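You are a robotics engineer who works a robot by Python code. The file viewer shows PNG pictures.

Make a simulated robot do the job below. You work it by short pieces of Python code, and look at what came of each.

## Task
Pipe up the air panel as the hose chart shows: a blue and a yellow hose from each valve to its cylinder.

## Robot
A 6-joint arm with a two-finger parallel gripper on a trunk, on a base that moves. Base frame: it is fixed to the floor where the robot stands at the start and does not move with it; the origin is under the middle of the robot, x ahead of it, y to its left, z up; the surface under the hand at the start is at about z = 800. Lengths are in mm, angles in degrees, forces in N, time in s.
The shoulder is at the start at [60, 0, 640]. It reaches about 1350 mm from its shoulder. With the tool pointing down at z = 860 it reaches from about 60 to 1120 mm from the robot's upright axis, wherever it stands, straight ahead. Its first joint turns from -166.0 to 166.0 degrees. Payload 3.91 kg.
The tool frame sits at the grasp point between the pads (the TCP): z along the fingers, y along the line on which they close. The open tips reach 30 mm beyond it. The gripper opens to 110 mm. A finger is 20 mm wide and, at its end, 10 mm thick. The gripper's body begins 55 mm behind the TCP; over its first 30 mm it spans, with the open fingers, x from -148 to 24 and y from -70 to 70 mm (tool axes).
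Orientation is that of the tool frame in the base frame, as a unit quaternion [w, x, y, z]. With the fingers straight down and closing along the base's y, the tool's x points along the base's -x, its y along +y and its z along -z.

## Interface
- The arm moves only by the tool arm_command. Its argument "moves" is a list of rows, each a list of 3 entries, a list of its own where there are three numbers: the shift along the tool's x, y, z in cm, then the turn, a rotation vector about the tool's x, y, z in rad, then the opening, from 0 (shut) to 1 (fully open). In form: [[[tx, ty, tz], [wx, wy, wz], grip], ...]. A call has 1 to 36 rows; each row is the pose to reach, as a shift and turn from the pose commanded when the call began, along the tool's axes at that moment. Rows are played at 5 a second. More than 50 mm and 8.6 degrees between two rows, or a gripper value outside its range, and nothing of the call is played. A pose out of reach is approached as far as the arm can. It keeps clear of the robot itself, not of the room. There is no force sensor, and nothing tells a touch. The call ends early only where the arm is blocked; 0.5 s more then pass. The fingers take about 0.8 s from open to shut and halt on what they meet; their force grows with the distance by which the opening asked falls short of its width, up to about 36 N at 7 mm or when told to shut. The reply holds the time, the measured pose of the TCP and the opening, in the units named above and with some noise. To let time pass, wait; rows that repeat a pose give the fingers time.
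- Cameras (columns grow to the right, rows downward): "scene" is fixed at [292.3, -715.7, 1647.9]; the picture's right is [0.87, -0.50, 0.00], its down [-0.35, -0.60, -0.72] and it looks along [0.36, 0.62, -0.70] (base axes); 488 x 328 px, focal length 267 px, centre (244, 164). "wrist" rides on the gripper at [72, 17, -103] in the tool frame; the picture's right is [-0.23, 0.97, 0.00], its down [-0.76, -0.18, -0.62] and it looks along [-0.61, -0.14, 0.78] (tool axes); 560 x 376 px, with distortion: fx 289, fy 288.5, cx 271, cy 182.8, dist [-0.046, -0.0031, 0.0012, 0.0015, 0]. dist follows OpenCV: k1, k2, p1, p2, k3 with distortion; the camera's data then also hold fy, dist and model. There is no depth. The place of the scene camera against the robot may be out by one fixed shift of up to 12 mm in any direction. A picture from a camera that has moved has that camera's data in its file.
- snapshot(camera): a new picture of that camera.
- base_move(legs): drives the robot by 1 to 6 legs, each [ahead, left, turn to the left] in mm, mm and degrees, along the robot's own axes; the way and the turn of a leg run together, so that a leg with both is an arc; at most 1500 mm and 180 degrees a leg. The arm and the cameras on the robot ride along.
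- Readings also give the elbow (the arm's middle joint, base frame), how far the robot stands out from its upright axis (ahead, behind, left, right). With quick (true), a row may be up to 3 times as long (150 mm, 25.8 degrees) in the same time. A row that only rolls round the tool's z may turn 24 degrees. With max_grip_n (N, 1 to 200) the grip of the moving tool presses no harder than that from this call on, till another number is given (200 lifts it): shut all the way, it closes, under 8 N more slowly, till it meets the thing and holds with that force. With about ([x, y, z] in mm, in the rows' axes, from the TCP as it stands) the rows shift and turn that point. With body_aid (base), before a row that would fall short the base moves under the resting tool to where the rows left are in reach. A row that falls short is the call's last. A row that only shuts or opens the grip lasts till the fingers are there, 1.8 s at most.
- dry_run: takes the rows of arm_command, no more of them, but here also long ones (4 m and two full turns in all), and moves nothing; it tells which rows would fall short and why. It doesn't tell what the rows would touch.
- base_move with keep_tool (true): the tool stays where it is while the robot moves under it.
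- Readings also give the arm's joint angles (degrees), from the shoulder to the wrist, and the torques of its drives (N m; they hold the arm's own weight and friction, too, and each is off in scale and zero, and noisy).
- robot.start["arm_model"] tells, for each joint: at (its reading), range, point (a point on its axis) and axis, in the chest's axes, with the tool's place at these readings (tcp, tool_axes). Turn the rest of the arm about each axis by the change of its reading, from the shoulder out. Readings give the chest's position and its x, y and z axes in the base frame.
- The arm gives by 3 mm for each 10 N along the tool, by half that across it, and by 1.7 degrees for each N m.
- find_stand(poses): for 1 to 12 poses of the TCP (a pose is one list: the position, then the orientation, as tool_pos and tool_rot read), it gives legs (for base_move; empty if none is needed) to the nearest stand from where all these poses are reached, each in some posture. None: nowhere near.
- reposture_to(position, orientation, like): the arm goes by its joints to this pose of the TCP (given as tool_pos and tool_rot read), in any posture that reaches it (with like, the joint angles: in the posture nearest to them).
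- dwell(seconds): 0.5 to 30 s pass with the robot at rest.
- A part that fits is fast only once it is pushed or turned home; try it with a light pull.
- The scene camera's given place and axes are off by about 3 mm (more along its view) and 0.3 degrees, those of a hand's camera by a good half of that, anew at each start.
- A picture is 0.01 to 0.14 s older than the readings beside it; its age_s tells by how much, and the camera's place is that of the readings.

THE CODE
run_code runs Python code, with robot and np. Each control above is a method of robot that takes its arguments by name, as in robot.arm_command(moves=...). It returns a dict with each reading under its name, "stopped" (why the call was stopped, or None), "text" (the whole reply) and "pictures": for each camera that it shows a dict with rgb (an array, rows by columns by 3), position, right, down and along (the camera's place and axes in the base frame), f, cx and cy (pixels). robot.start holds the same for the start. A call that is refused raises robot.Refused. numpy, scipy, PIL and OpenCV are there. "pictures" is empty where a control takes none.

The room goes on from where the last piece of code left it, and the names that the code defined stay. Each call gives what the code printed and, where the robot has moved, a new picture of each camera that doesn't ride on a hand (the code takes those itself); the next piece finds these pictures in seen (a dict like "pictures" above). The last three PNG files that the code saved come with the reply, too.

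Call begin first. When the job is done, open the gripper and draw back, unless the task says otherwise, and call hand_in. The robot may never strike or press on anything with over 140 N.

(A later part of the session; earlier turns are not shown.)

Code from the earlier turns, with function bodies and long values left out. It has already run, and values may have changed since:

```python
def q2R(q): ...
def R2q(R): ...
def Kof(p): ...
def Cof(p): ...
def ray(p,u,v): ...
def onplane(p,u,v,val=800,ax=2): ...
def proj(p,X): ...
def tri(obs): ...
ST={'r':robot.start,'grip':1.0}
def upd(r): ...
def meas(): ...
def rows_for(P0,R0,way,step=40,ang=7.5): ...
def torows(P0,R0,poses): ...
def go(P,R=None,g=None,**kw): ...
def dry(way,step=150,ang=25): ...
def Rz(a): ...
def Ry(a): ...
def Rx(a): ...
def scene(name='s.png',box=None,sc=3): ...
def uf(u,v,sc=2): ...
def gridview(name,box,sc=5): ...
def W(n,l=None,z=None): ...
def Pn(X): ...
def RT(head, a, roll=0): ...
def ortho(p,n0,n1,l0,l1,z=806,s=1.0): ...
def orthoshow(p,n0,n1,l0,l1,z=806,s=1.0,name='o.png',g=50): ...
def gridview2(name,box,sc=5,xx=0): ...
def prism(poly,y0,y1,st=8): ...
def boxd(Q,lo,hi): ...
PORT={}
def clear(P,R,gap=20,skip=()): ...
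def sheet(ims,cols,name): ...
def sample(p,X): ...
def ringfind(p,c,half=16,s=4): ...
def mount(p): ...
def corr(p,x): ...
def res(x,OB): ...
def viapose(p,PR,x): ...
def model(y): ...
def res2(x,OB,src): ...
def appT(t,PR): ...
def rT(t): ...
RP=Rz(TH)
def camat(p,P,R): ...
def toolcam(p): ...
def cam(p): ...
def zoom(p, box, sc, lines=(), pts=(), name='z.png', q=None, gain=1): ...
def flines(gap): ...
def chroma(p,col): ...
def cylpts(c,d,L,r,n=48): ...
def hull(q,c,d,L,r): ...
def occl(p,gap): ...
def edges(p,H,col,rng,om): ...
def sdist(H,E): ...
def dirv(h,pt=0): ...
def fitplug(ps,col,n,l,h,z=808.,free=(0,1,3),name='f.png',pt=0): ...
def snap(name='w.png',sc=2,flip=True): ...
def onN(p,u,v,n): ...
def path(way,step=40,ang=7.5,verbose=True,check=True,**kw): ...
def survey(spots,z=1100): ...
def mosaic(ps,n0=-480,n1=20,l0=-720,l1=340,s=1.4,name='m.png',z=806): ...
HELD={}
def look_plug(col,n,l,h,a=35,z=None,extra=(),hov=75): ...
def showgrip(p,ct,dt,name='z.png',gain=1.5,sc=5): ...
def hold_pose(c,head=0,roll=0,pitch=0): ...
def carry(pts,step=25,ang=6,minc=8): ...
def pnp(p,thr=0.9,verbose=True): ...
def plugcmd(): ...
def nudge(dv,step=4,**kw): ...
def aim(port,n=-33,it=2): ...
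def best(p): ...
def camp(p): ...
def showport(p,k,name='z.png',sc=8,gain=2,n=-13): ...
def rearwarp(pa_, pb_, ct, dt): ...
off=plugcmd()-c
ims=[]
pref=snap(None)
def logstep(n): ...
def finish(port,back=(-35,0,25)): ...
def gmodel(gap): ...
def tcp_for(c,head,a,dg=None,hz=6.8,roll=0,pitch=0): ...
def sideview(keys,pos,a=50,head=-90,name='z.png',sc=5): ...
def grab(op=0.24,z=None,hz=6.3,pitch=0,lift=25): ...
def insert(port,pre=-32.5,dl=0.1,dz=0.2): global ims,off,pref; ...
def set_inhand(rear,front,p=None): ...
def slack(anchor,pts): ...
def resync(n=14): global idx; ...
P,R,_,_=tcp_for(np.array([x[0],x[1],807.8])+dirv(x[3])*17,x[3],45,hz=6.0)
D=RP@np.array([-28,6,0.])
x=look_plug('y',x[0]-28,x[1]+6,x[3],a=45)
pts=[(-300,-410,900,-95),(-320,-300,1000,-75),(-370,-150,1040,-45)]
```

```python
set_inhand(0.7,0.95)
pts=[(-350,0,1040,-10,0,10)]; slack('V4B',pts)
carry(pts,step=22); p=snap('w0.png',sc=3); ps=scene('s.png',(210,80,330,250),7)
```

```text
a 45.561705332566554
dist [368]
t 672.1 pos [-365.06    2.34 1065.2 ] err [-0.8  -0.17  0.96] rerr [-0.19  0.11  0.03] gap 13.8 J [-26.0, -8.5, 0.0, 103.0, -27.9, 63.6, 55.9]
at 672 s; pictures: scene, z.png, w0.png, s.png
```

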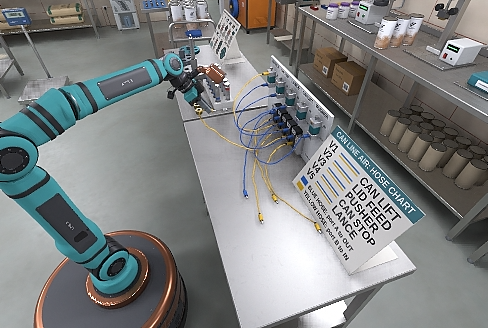

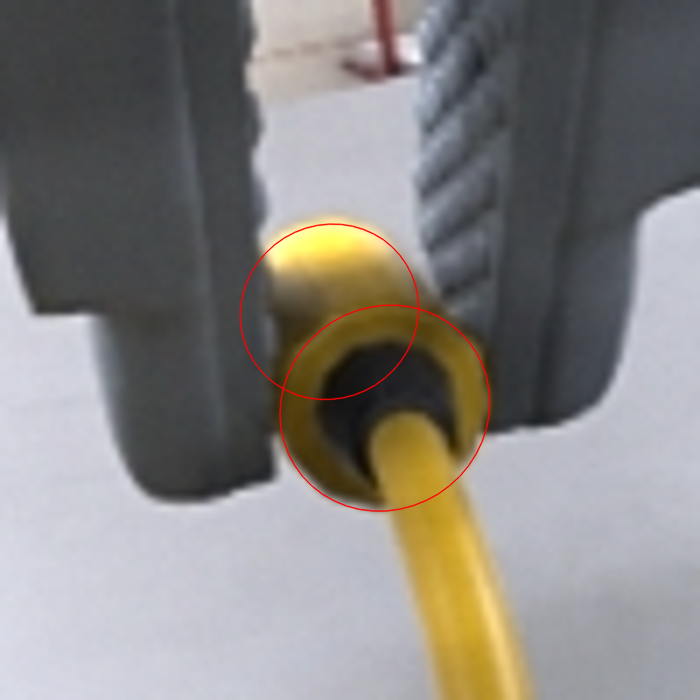

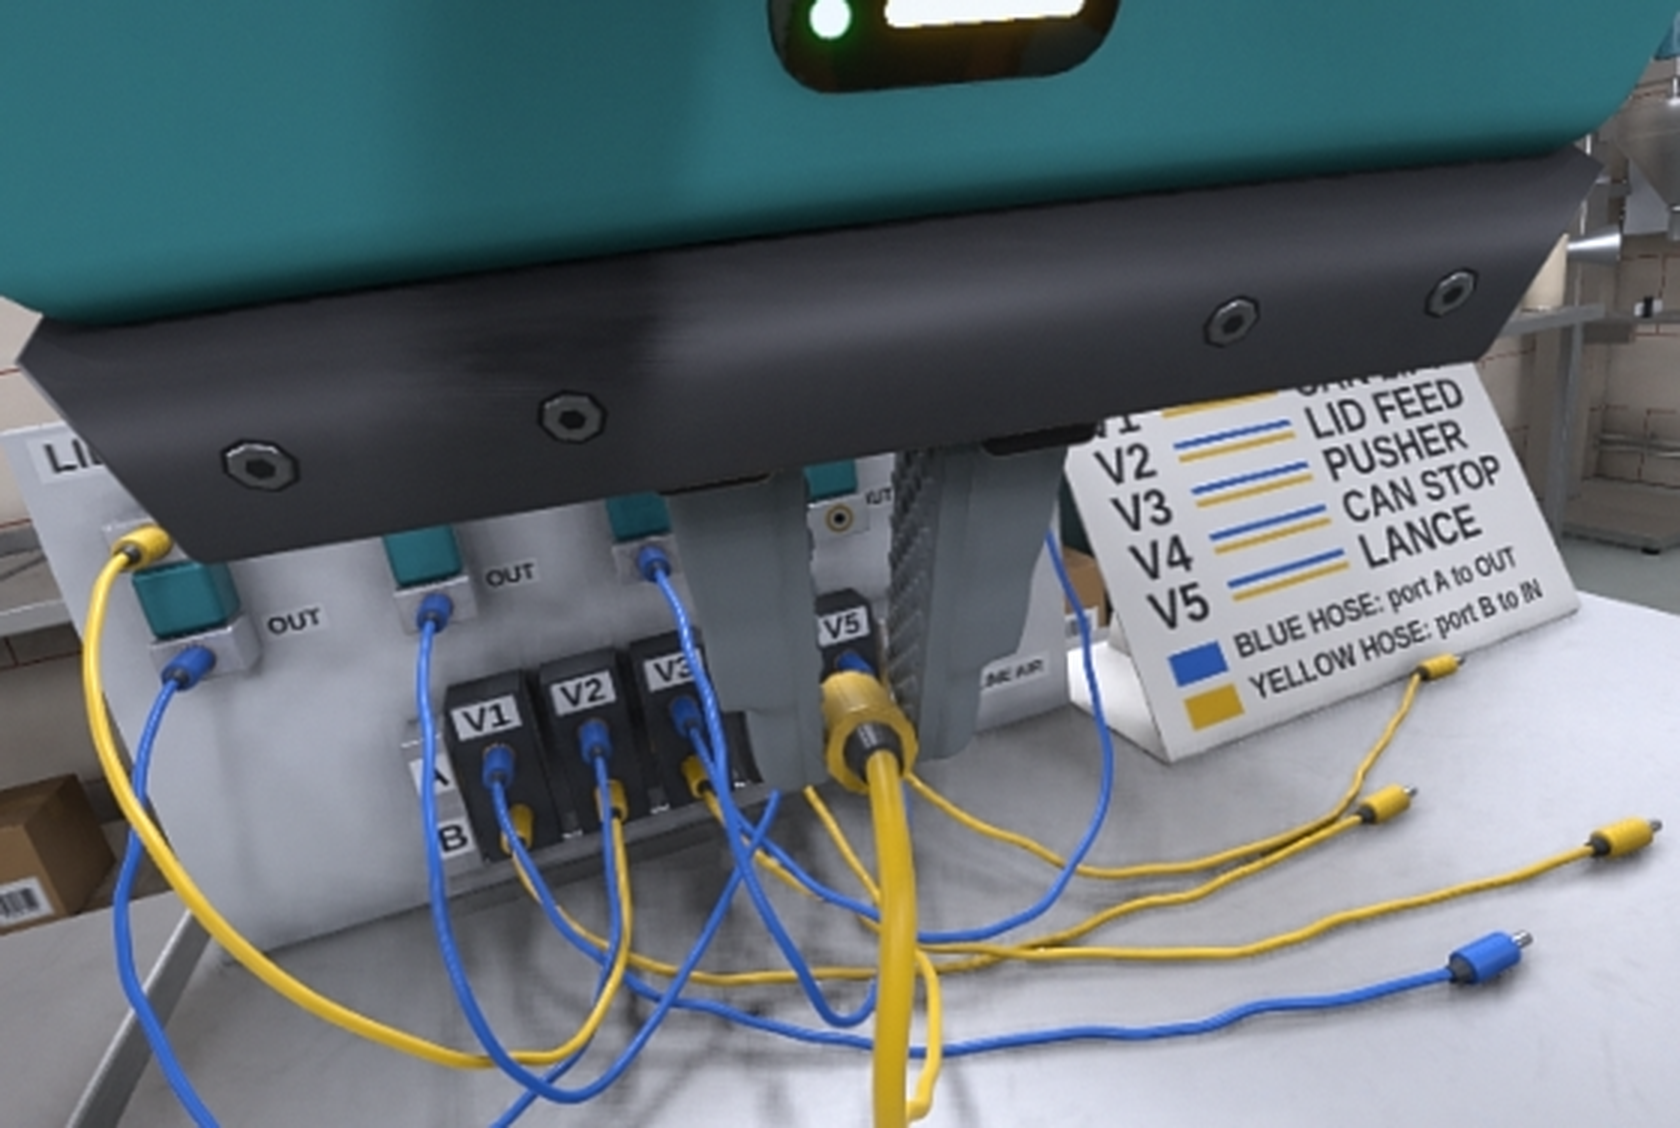

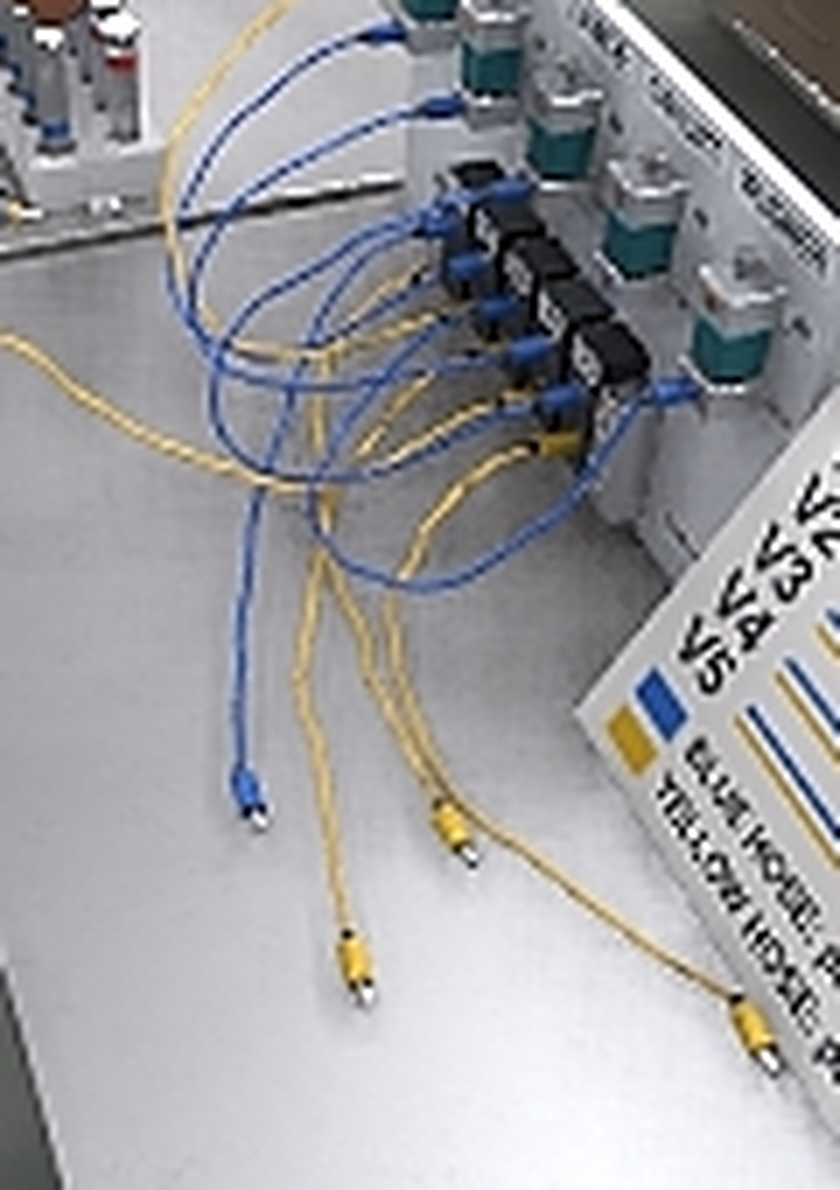

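```python
pts=[(-230,80,1100,-5),(-110,112,1075,0),(-55,112,1050,0)]; slack('V4B',pts)
carry(pts,step=22); p=snap('w0.png'); pnp(p)
def insert(port,pre=-32.5,dl=0.1,dz=0.2):
    global off,pref,ims
    T=PORT[port]+[0,dl,dz]; ims=[]
    for i in range(5):
        p=snap(None); c,d,k=pnp(p,verbose=False); e=np.array([pre,T[1],T[2]])-c
        if abs(e[0])<1.2 and np.hypot(e[1],e[2])<0.45: break
        if i<4: nudge(e*(1 if np.linalg.norm(e)>3 else 0.75),step=10)
    print('aim',e,k); off=plugcmd()-c; pref=p; T=PORT[port]
    ok=True;last=-99;home=False;det=None
    for n in(-29,-26,-23,-19,-15,-12,-10,-8.5,-7.2,-6,-5,-4,-3):
        nudge([n-(plugcmd()-off)[0],0,0]); p=snap(None); p['loaded']=n>-22; c,d,k=pnp(p,verbose=False); s,e=rearwarp(pref,p,HELD['ct'],HELD['dt'])
        print('cmd',n,'hand',c-[0,T[1],T[2]],'k',k,'dir',np.degrees(d[1:]),'slip',s[:2],round(e,1),ST['r']['joint torques'][1:])
        if n in(-29,-19,-12): ims.append(showgrip(p,HELD['ct'],HELD['dt'],None,sc=3,gain=2))
        if c[0]<-20.5 and n-c[0]>3.8: ok=False; break
        if n-c[0]>5.3 and c[0]>-15.2 and c[0]-last<0.5: home=True; break
        if n-c[0]>7.5 or abs(s[0])>0.7: break
        last=c[0]
    ims.append(showgrip(p,HELD['ct'],HELD['dt'],None,sc=3,gain=2)); sheet(ims,4,'z.png')
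    if not ok: print('BLOCKED EARLY'); nudge([-33-(plugcmd()-off)[0],0,0]); return False
    HELD['depth']=c[0]; return home
ok=insert('CS_IN',dz=0.0); print(ok)
if ok: finish('CS_IN',back=(-30,0,45))
```

```text
dist [338, 282, 253]
t 675.9 pos [ -72.25  113.43 1072.2 ] err [1.22 1.43 0.85] rerr [-0.23  0.04  0.01] gap 13.8 J [-19.4, 17.6, 0.0, 73.9, -27.6, 51.6, 41.5]
pnp ['LA_IN', 'CL_IN', 'CL_OUT'] [-0.24 -0.17  0.41 -0.   -0.01 -0.02] rms 0.04 plug [ -54.73  112.7  1050.73] dir deg [0.1  0.02]
aim [-0.14  0.08 -0.05] 1
cmd -29 hand [-28.93  -0.53   0.37] k 1 dir [0.11 0.02] slip [-0.    0.02] 1.3 [-52.0, 0.28, -17.78, -0.64, -0.93, -0.15]
cmd -26 hand [-24.9   -0.39  -0.43] k 1 dir [ 0.11 -0.01] slip [-0.02  0.01] 1.3 [-53.54, 0.42, -17.51, -0.62, -1.02, -0.15]
cmd -23 hand [-23.62  -0.04   0.24] k 1 dir [ 0.23 -0.05] slip [-0.01  0.01] 1.6 [-52.0, 0.24, -18.0, -0.95, -1.0, -0.12]
cmd -19 hand [-19.98  -0.09   0.22] k 1 dir [ 0.3  -0.13] slip [-0.02  0.01] 1.6 [-50.99, 0.81, -17.72, -1.0, -1.1, -0.13]
cmd -15 hand [-18.1   -0.08   0.42] k 1 dir [ 0.34 -0.37] slip [-0.  0.] 1.9 [-49.83, 0.18, -18.95, -1.42, -2.01, -0.18]
cmd -12 hand [-14.95  -0.12   0.37] k 1 dir [ 0.29 -0.4 ] slip [-0.02 -0.  ] 2.1 [-49.09, 0.33, -17.75, -1.53, -1.87, -0.12]
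cmd -10 hand [-14.16   0.49   0.5 ] k 1 dir [ 0.38 -0.3 ] slip [-0. -0.] 2.3 [-48.81, 0.47, -18.1, -1.57, -1.8, -0.17]
cmd -8.5 hand [-13.39   0.26   0.49] k 1 dir [ 0.36 -0.5 ] slip [-0.01 -0.01] 2.1 [-48.08, 0.28, -19.31, -2.02, -2.84, -0.18]
cmd -7.2 hand [-13.19   0.08   0.44] k 1 dir [ 0.36 -0.65] slip [-0.02 -0.01] 2.0 [-47.24, 0.73, -19.59, -2.04, -3.51, -0.15]
True
pull test: depth -13.19 -> [-13.43 -13.46 -13.5 ]
at 686 s; pictures: scene, w0.png, z.png, w.png
```

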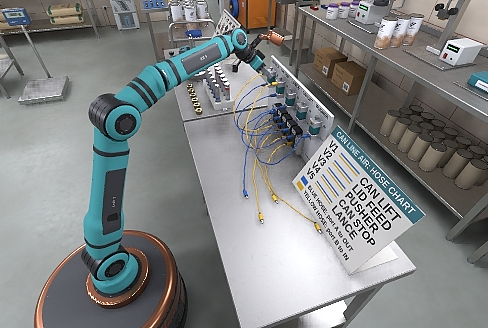

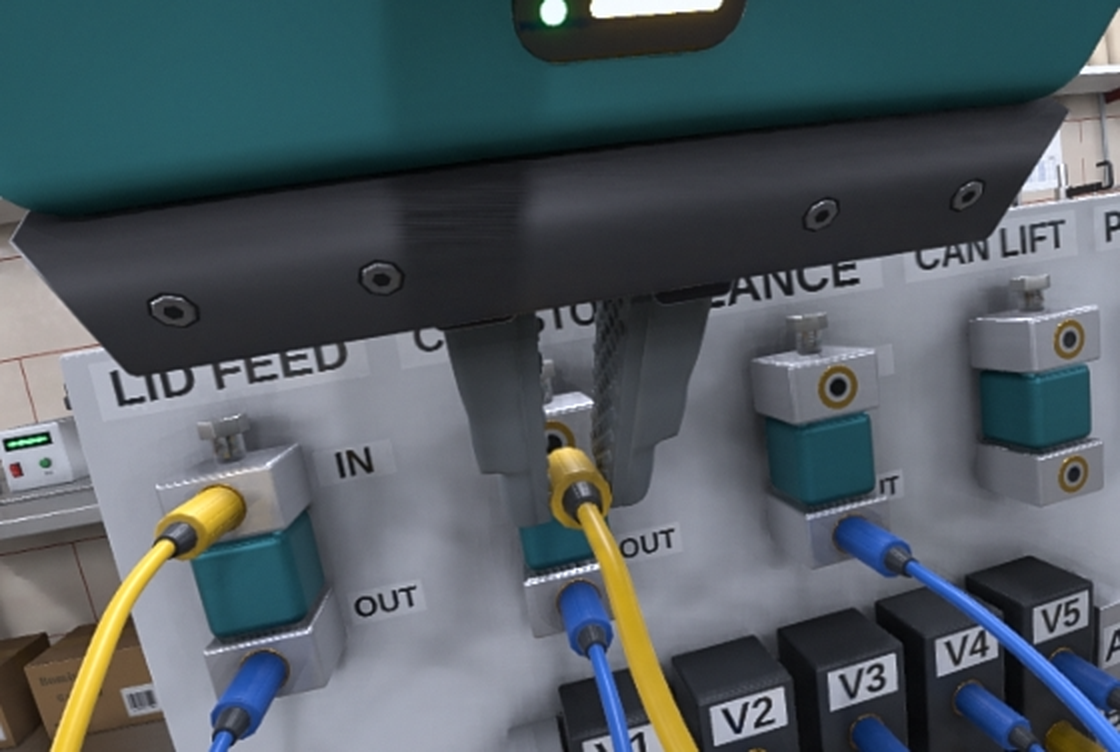

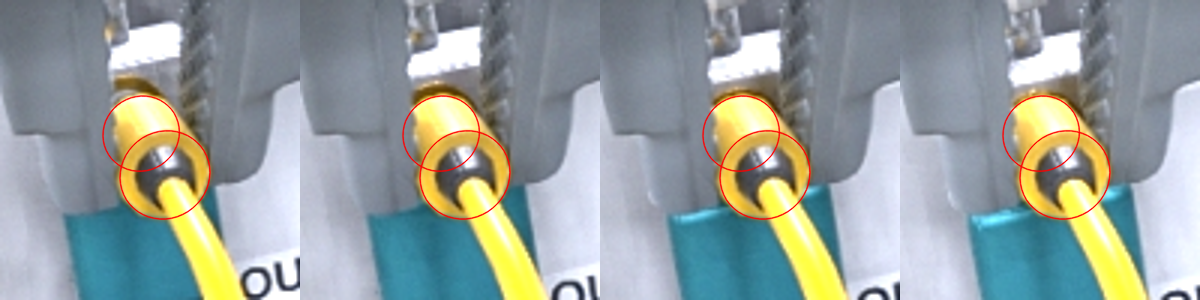

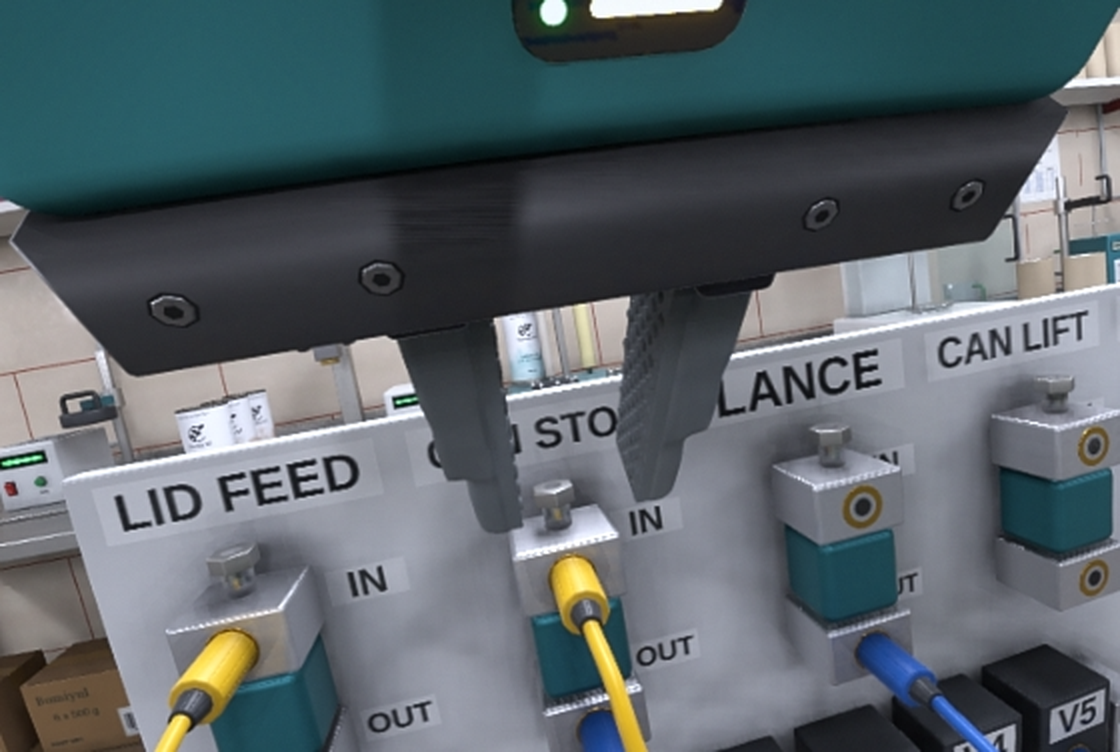

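```python
go(W(-260,0,1190),RT(0,60),0.6,verbose=False)
SV=survey([(-420,-150),(-360,-420)],1080); mosaic(SV,n0=-450,n1=-20,l0=-600,l1=150,s=2)
```

```text
at 693 s; pictures: scene, m.png
```

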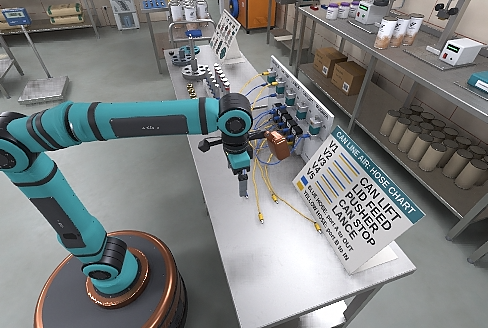

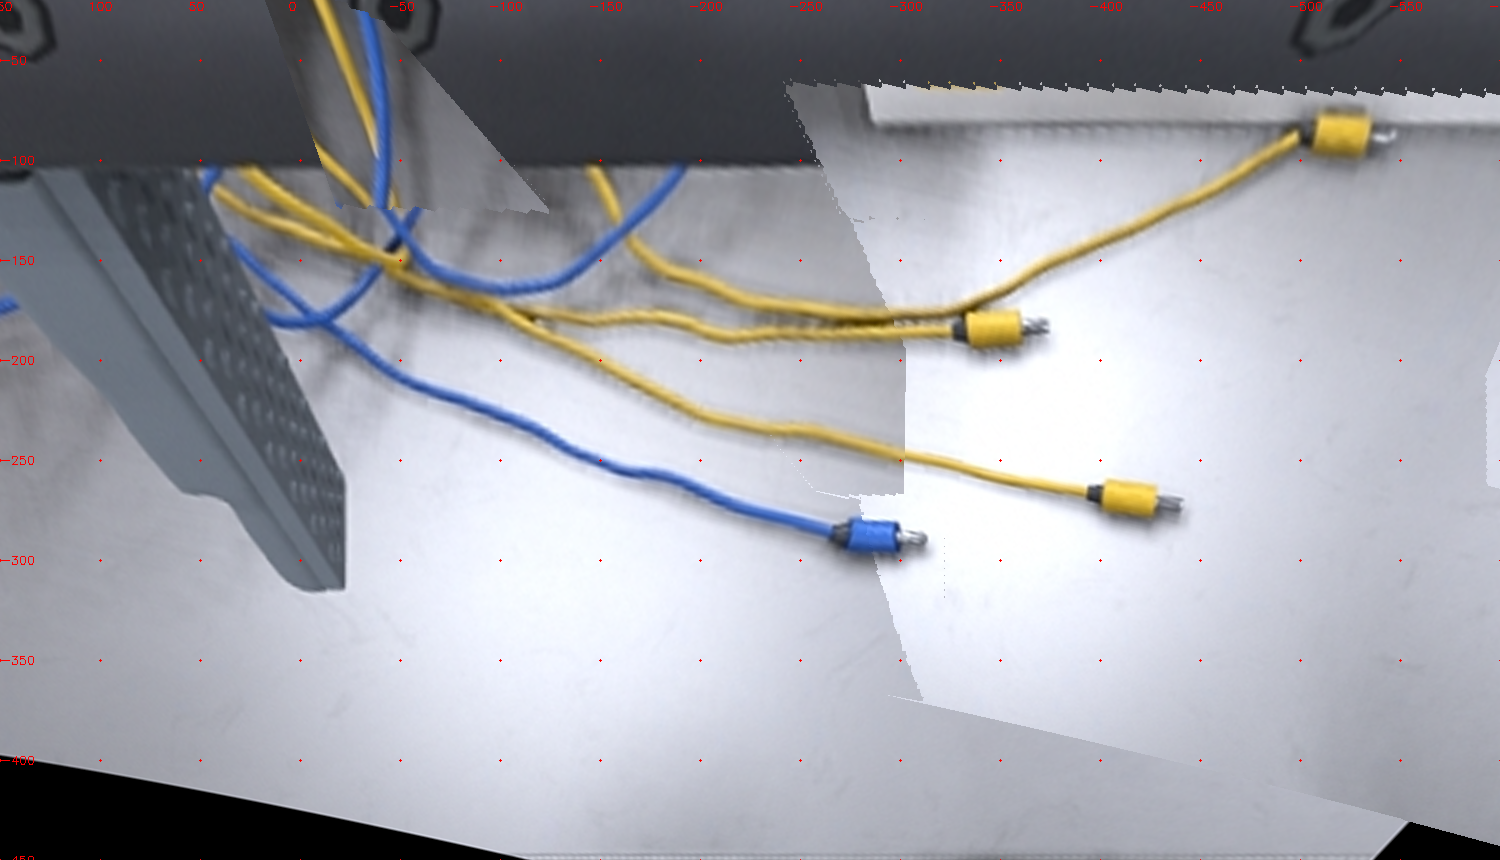

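```python
resync()
go(W(-295,-260,990),RT(-90,65),0.6,verbose=False)
x=look_plug('b',-288,-287,-93,a=45); grab(z=807.6)
pts=[(-305,-255,870,-90),(-360,-150,940,-55),(-320,-100,1040,-20),(-200,-105,1060,-5),(-110,-112,1020,0)]; slack('V1A',pts)
carry(pts,step=20); p=snap('w0.png'); ps=scene('s.png',(210,80,330,250),6)
```

```text
resync 14 [-0.26 -0.05  0.36]
plug [-287.49 -286.17  807.5   -92.85    0.     25.5     7.2 ] n [68] mad 0.1
[(0.7, 'tips', 'table'), (21.9, 'fing', 'table'), (38.2, 'cam', 'table'), (50.9, 'body', 'table'), (82.0, 'wrist', 'table')]
plug [-287.58 -285.27  808.57  -93.11    0.     25.5     7.2 ] n [67, 78] mad 0.25
t 701.2 pos [-286.21 -266.09  828.7 ] err [ 0.32 -0.08 -0.88] rerr [ 0.01 -0.12 -0.01] gap 26.8 J [-3.9, 8.3, 0.0, 112.9, -42.8, 80.3, 125.1]
t 701.9 pos [-286.65 -264.96  828.6 ] err [-0.12  1.05 -0.98] rerr [ 0.19 -0.17  0.02] gap 13.4 J [-4.0, 8.3, 0.0, 112.9, -42.8, 80.4, 125.1]
in-hand shift axial 0.33 up 0.65
dist [450, 415, 378, 312, 259]
t 708.9 pos [-127.21 -113.34 1039.4 ] err [ 2.41 -1.34 -1.94] rerr [0.09 0.19 0.28] gap 13.5 J [-4.4, 3.5, 0.0, 95.6, -18.9, 38.7, 27.1]
at 709 s; pictures: scene, z.png, w0.png, s.png
```

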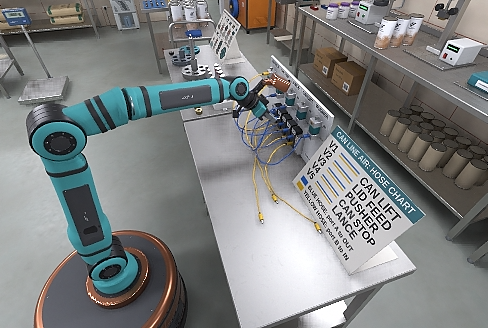

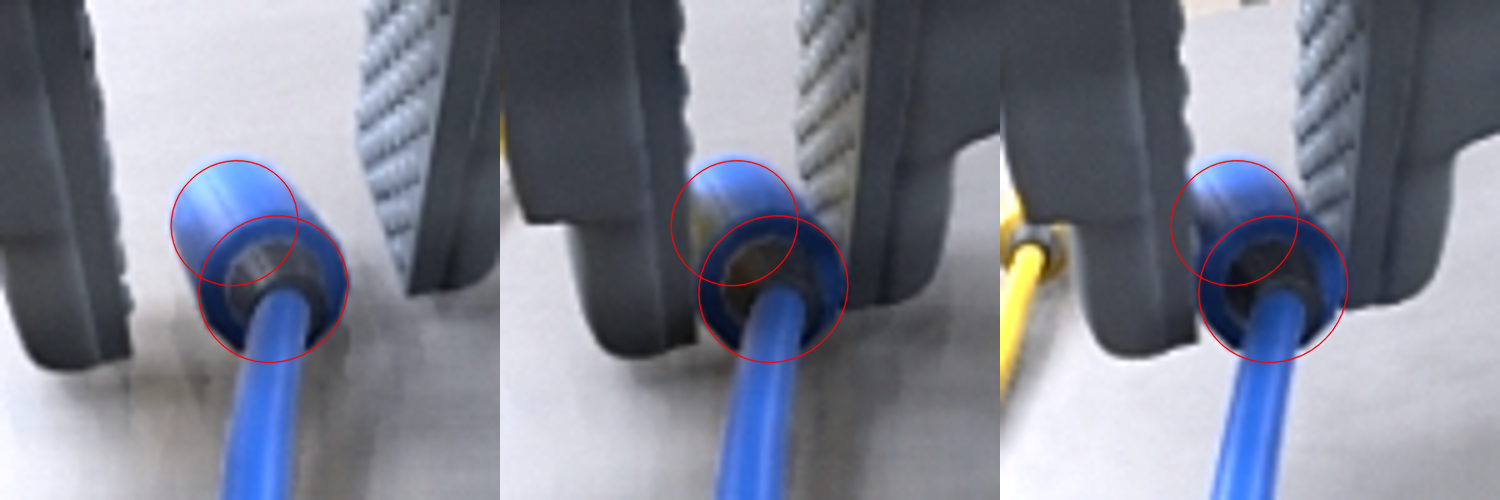

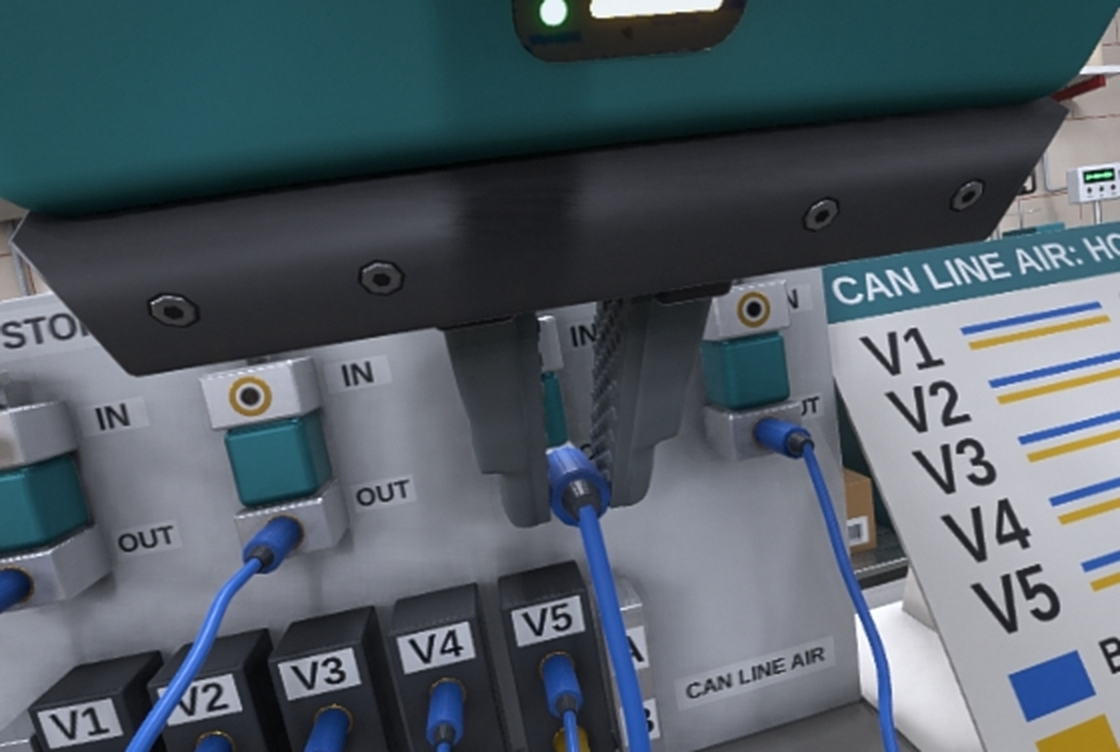

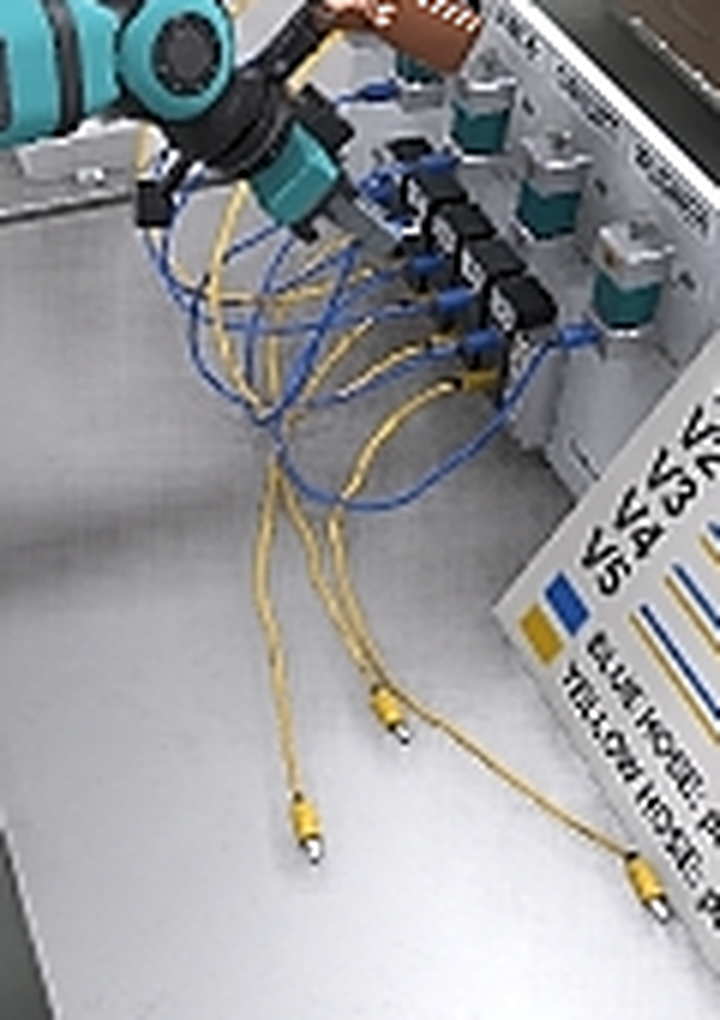

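```python
set_inhand(0.4,0.35); pnp(p); print(ST['r']['joint torques'])
carry([(-55,-112,990,0)],step=20); p=snap('w0.png'); pnp(p); print(ST['r']['joint torques'])
ok=insert('CL_OUT',dz=0.1); print(ok)
if ok: finish('CL_OUT',back=(-30,0,45))
```

```text
a 44.88765547826399
pnp ['LA_IN', 'PU_IN'] [-1.06 -0.13  0.41 -0.01 -0.02 -0.02] rms 0.08 plug [-108.74 -113.38 1018.84] dir deg [-0.3  -0.31]
[-0.12, -33.75, 0.5, -17.74, -0.4, -1.13, -0.17]
t 710.2 pos [ -73.97 -112.66 1011.1 ] err [ 0.69 -0.66  0.18] rerr [0.24 0.02 0.1 ] gap 13.5 J [-3.3, 8.7, 0.0, 92.4, -19.1, 36.2, 26.7]
pnp [] [0. 0. 0. 0. 0. 0.] rms None plug [ -54.   -112.02  989.86] dir deg [-0.21  0.  ]
[0.7, -39.65, 0.21, -18.03, -0.33, -1.18, -0.21]
aim [-0.24 -0.18 -0.38] 0
cmd -29 hand [-29.3   -0.23   0.38] k 0 dir [-0.16 -0.02] slip [ 0.   -0.01] 1.7 [-42.24, 0.61, -17.75, -0.4, -1.0, -0.14]
cmd -26 hand [-26.21  -0.26   0.59] k 0 dir [-0.16  0.01] slip [-0. -0.] 1.8 [-42.94, -0.03, -17.7, -0.42, -1.16, -0.16]
cmd -23 hand [-24.11   0.18   0.42] k 0 dir [-0.1  -0.09] slip [ 0.   -0.03] 2.0 [-41.64, 0.41, -17.51, -0.46, -1.09, -0.18]
cmd -19 hand [-19.67  -0.39   0.7 ] k 0 dir [-0.28 -0.01] slip [ 0.02 -0.03] 3.9 [-42.0, 0.24, -18.35, -0.43, -1.49, -0.19]
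cmd -15 hand [-17.92   0.31   0.78] k 0 dir [-0.19 -0.39] slip [ 0.01 -0.04] 4.8 [-38.84, 0.33, -19.21, -0.77, -2.47, -0.17]
cmd -12 hand [-13.99  -0.19   0.87] k 0 dir [-0.33 -0.32] slip [ 0.01 -0.03] 5.6 [-40.18, 0.33, -18.56, -0.53, -2.16, -0.2]
cmd -10 hand [-13.32   0.32   1.3 ] k 0 dir [-0.25 -0.33] slip [ 0.05 -0.06] 5.7 [-38.97, 0.21, -19.64, -0.59, -2.68, -0.2]
cmd -8.5 hand [-13.01   0.95   2.  ] k 0 dir [-0.24 -0.61] slip [ 0.   -0.01] 5.7 [-38.9, 0.51, -20.96, -0.79, -4.28, -0.1]
cmd -7.2 hand [-13.58   0.32   1.51] k 0 dir [-0.3  -0.84] slip [ 0.   -0.02] 5.8 [-37.68, 0.73, -22.07, -0.9, -4.66, -0.12]
True
pull test: depth -13.58 -> [-13.79 -13.24 -13.17]
at 723 s; pictures: scene, w0.png, z.png, w.png
```

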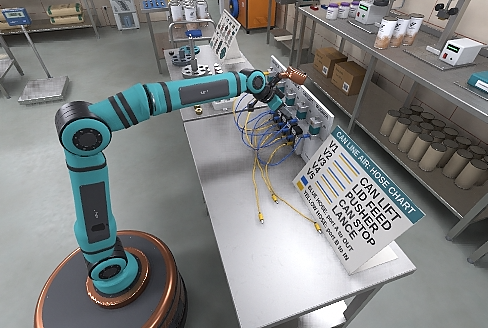

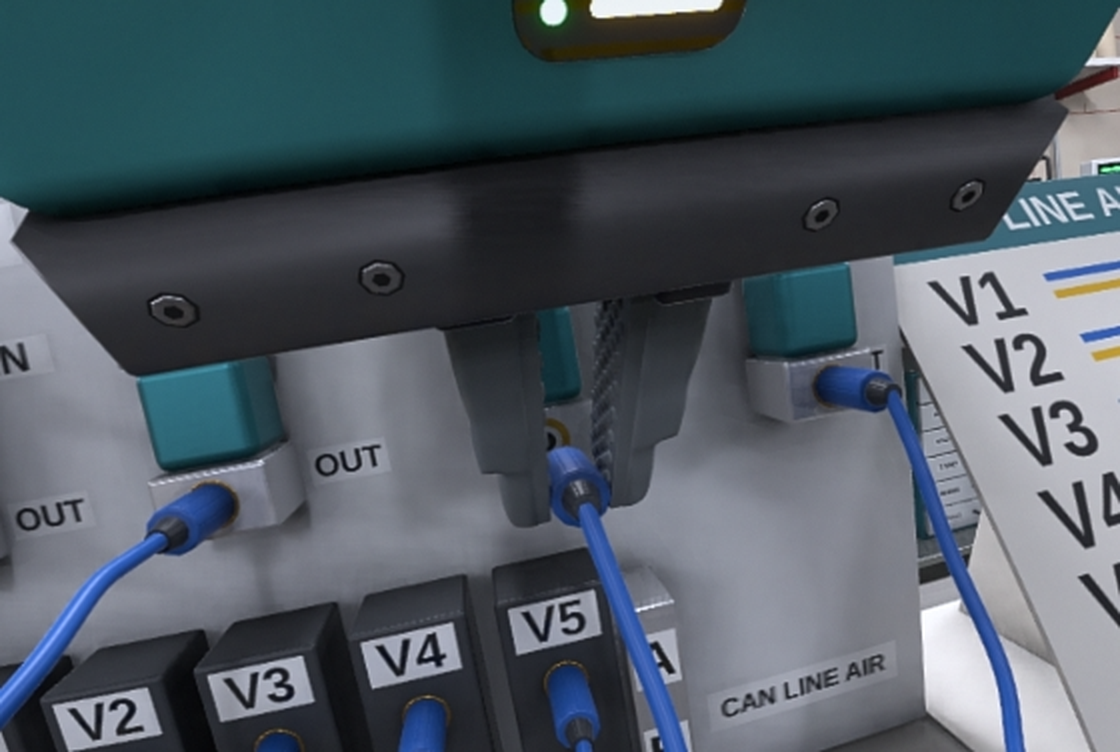

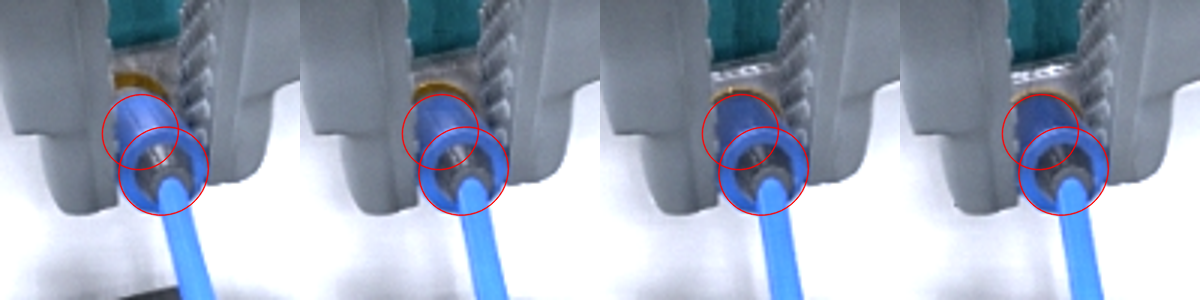

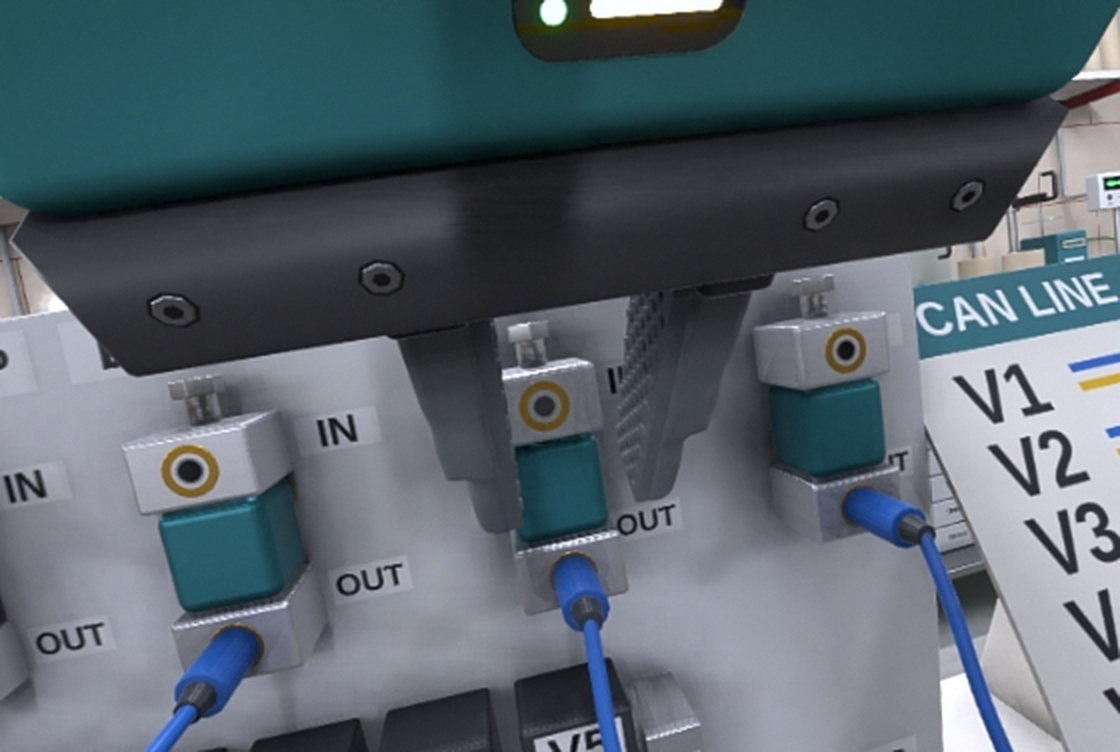

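```python
path([(W(-260,-200,1160),RT(-20,55),0.6),(W(-275,-385,1010),RT(-90,65),0.6)],verbose=False); resync()
x=look_plug('y',-268,-415,-97,a=45); grab(z=807.6)
pts=[(-280,-380,870,-90),(-330,-270,970,-55),(-270,-230,1070,-20),(-150,-224,1085,-5),(-55,-224,1050,0)]; slack('V3B',pts)
carry(pts,step=20); p=snap('w0.png'); pnp(p); ps=scene('s.png',(210,80,330,250),6)
```

```text
resync 14 [ 0.64 -0.13 -0.58]
plug [-268.69 -413.23  807.5   -97.58    0.     25.5     7.2 ] n [69] mad 0.07
[(0.7, 'tips', 'table'), (21.9, 'fing', 'table'), (38.2, 'cam', 'table'), (50.9, 'body', 'table'), (82.0, 'wrist', 'table')]
plug [-267.99 -413.29  808.23  -97.72    0.     25.5     7.2 ] n [70, 78] mad 0.63
t 731.3 pos [-265.05 -395.22  829.1 ] err [ 0.35 -1.05 -0.48] rerr [-0.08  0.17 -0.23] gap 26.3 J [8.3, 9.0, 0.0, 111.8, -45.5, 75.8, 119.9]
t 731.8 pos [-265.27 -395.17  829.  ] err [ 0.14 -0.99 -0.58] rerr [ 0.07  0.24 -0.12] gap 13.5 J [8.3, 9.0, 0.0, 111.8, -45.4, 75.8, 119.8]
in-hand shift axial -0.12 up 0.20
dist [452, 416, 391, 339, 295]
t 739.0 pos [ -74.9  -224.13 1072.6 ] err [-0.74 -0.13  0.82] rerr [-0.02 -0.03  0.07] gap 13.5 J [6.2, 6.3, 0.0, 89.0, -6.5, 39.9, 9.3]
pnp ['CL_IN'] [-0.03  0.23  0.12  0.01 -0.    0.01] rms 0.01 plug [ -55.7  -224.19 1050.06] dir deg [-0.01  0.01]
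at 739 s; pictures: scene, z.png, w0.png, s.png
```

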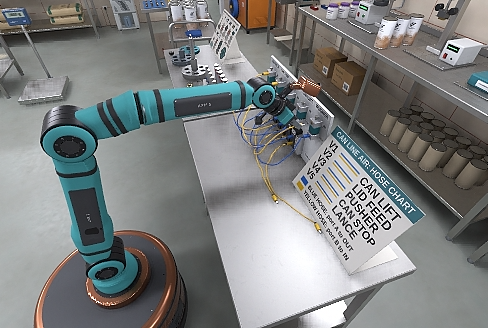

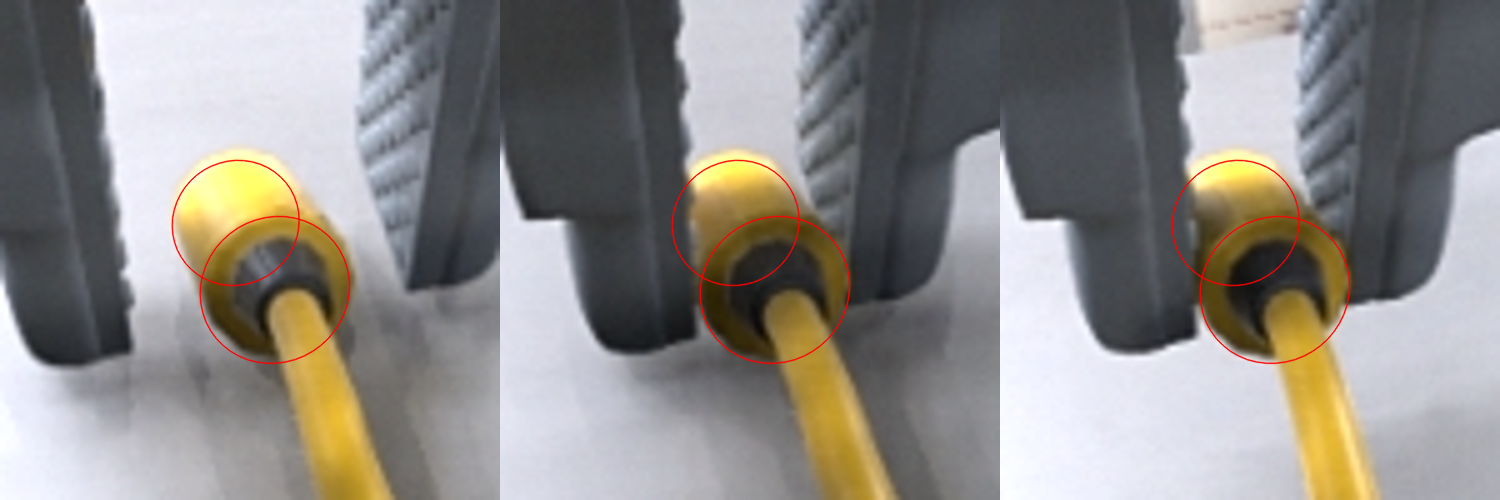

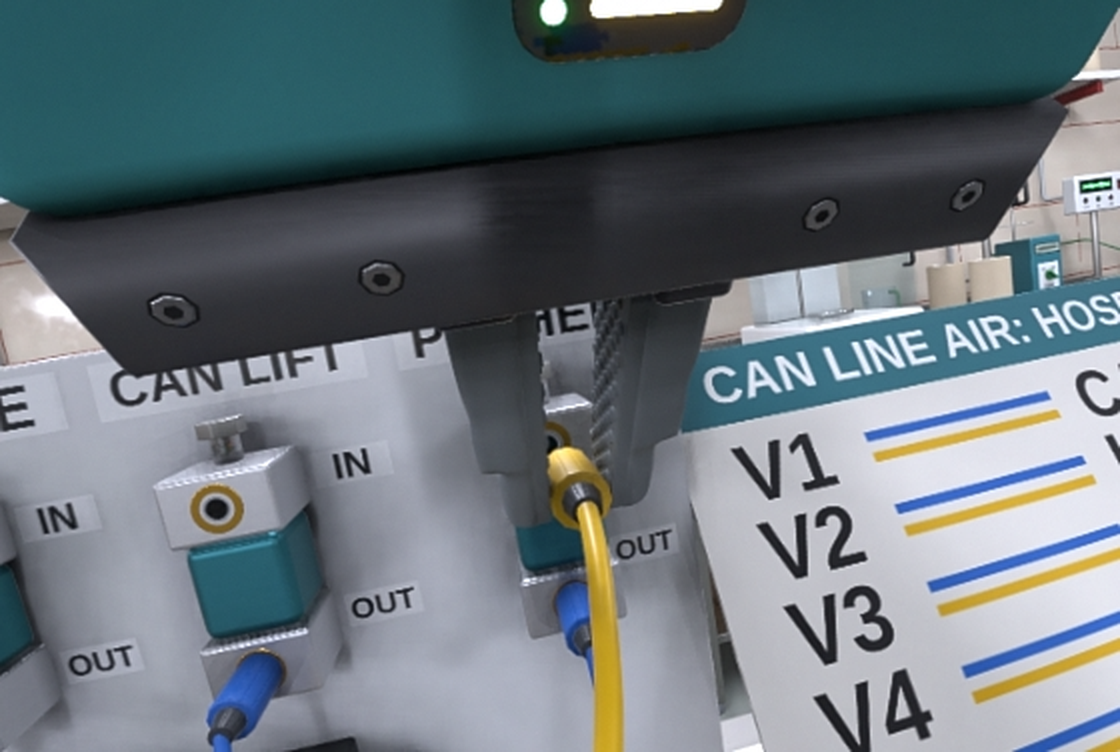

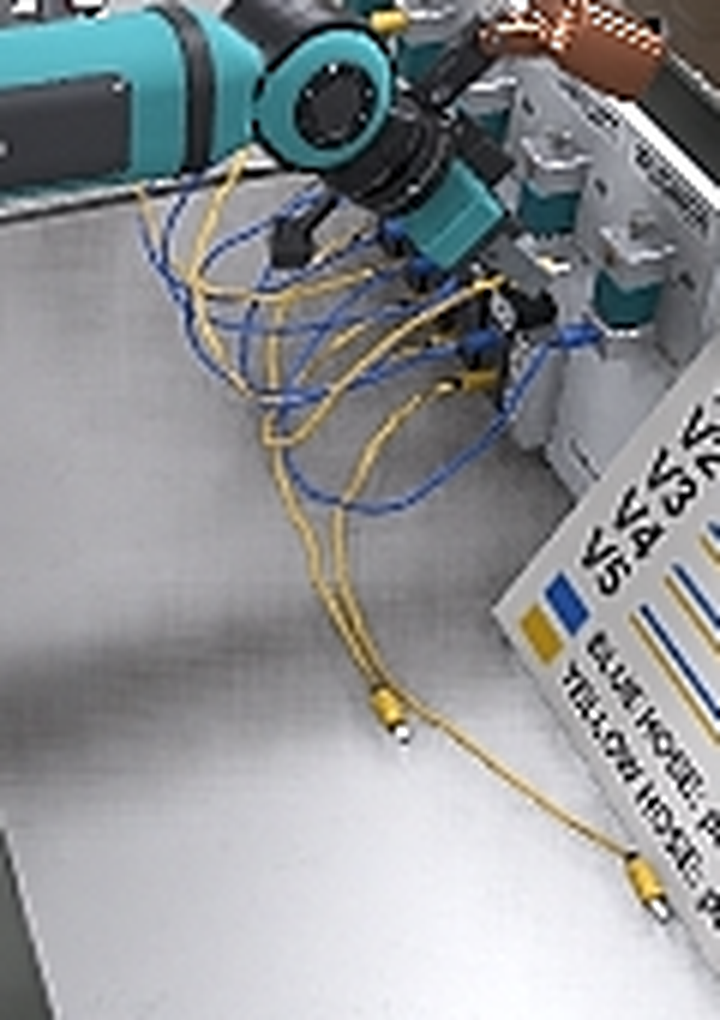

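```python
set_inhand(0.6,0.7)
ok=insert('PU_IN',dz=0.1); print(ok)
if ok:
    finish('PU_IN',back=(-30,0,45)); go(W(-220,-330,1130),RT(0,65),0.6,verbose=False)
    SV=survey([(-270,-420)],960); mosaic(SV,n0=-280,n1=-50,l0=-580,l1=-250,s=4)
```

```text
a 45.2246881796245
aim [-0.06 -0.26  0.22] 1
cmd -29 hand [-28.54   0.82  -0.19] k 1 dir [0.06 0.17] slip [-0.04 -0.  ] 2.6 [-40.54, 0.41, -18.04, -0.18, -1.29, -0.17]
cmd -26 hand [-25.99   0.69  -0.01] k 1 dir [0.04 0.18] slip [-0. -0.] 2.4 [-40.16, 0.35, -18.41, -0.23, -1.21, -0.17]
cmd -23 hand [-23.53   0.33   0.25] k 1 dir [-0.03  0.18] slip [-0.06 -0.05] 2.4 [-40.18, 0.56, -18.69, -0.08, -1.74, -0.21]
cmd -19 hand [-19.77   0.3    0.25] k 1 dir [ 0.02 -0.01] slip [-0.04 -0.02] 2.3 [-40.15, 0.01, -19.02, -0.2, -1.94, -0.23]
cmd -15 hand [-17.49   0.38   0.34] k 1 dir [-0.01 -0.46] slip [-0.02 -0.  ] 2.4 [-37.65, 0.31, -19.72, -0.34, -3.38, -0.15]
cmd -12 hand [-14.95   0.23   0.4 ] k 1 dir [ 0.07 -0.24] slip [-0.04 -0.02] 2.4 [-37.01, 0.39, -19.84, -0.42, -2.97, -0.11]
cmd -10 hand [-12.87   0.34   0.35] k 1 dir [ 0.02 -0.31] slip [-0.04 -0.02] 2.7 [-37.71, 0.51, -19.78, -0.23, -3.12, -0.17]
cmd -8.5 hand [-12.89   0.34   0.35] k 1 dir [ 0.03 -0.33] slip [-0.03 -0.03] 2.4 [-36.44, 0.19, -20.37, -0.25, -3.96, -0.16]
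cmd -7.2 hand [-13.14   0.19   0.29] k 1 dir [ 0.05 -0.55] slip [-0.01 -0.03] 2.2 [-36.28, 0.08, -21.4, -0.4, -4.58, -0.12]
True
pull test: depth -13.14 -> [-13.23 -12.97 -12.76]
at 752 s; pictures: scene, z.png, w.png, m.png
```

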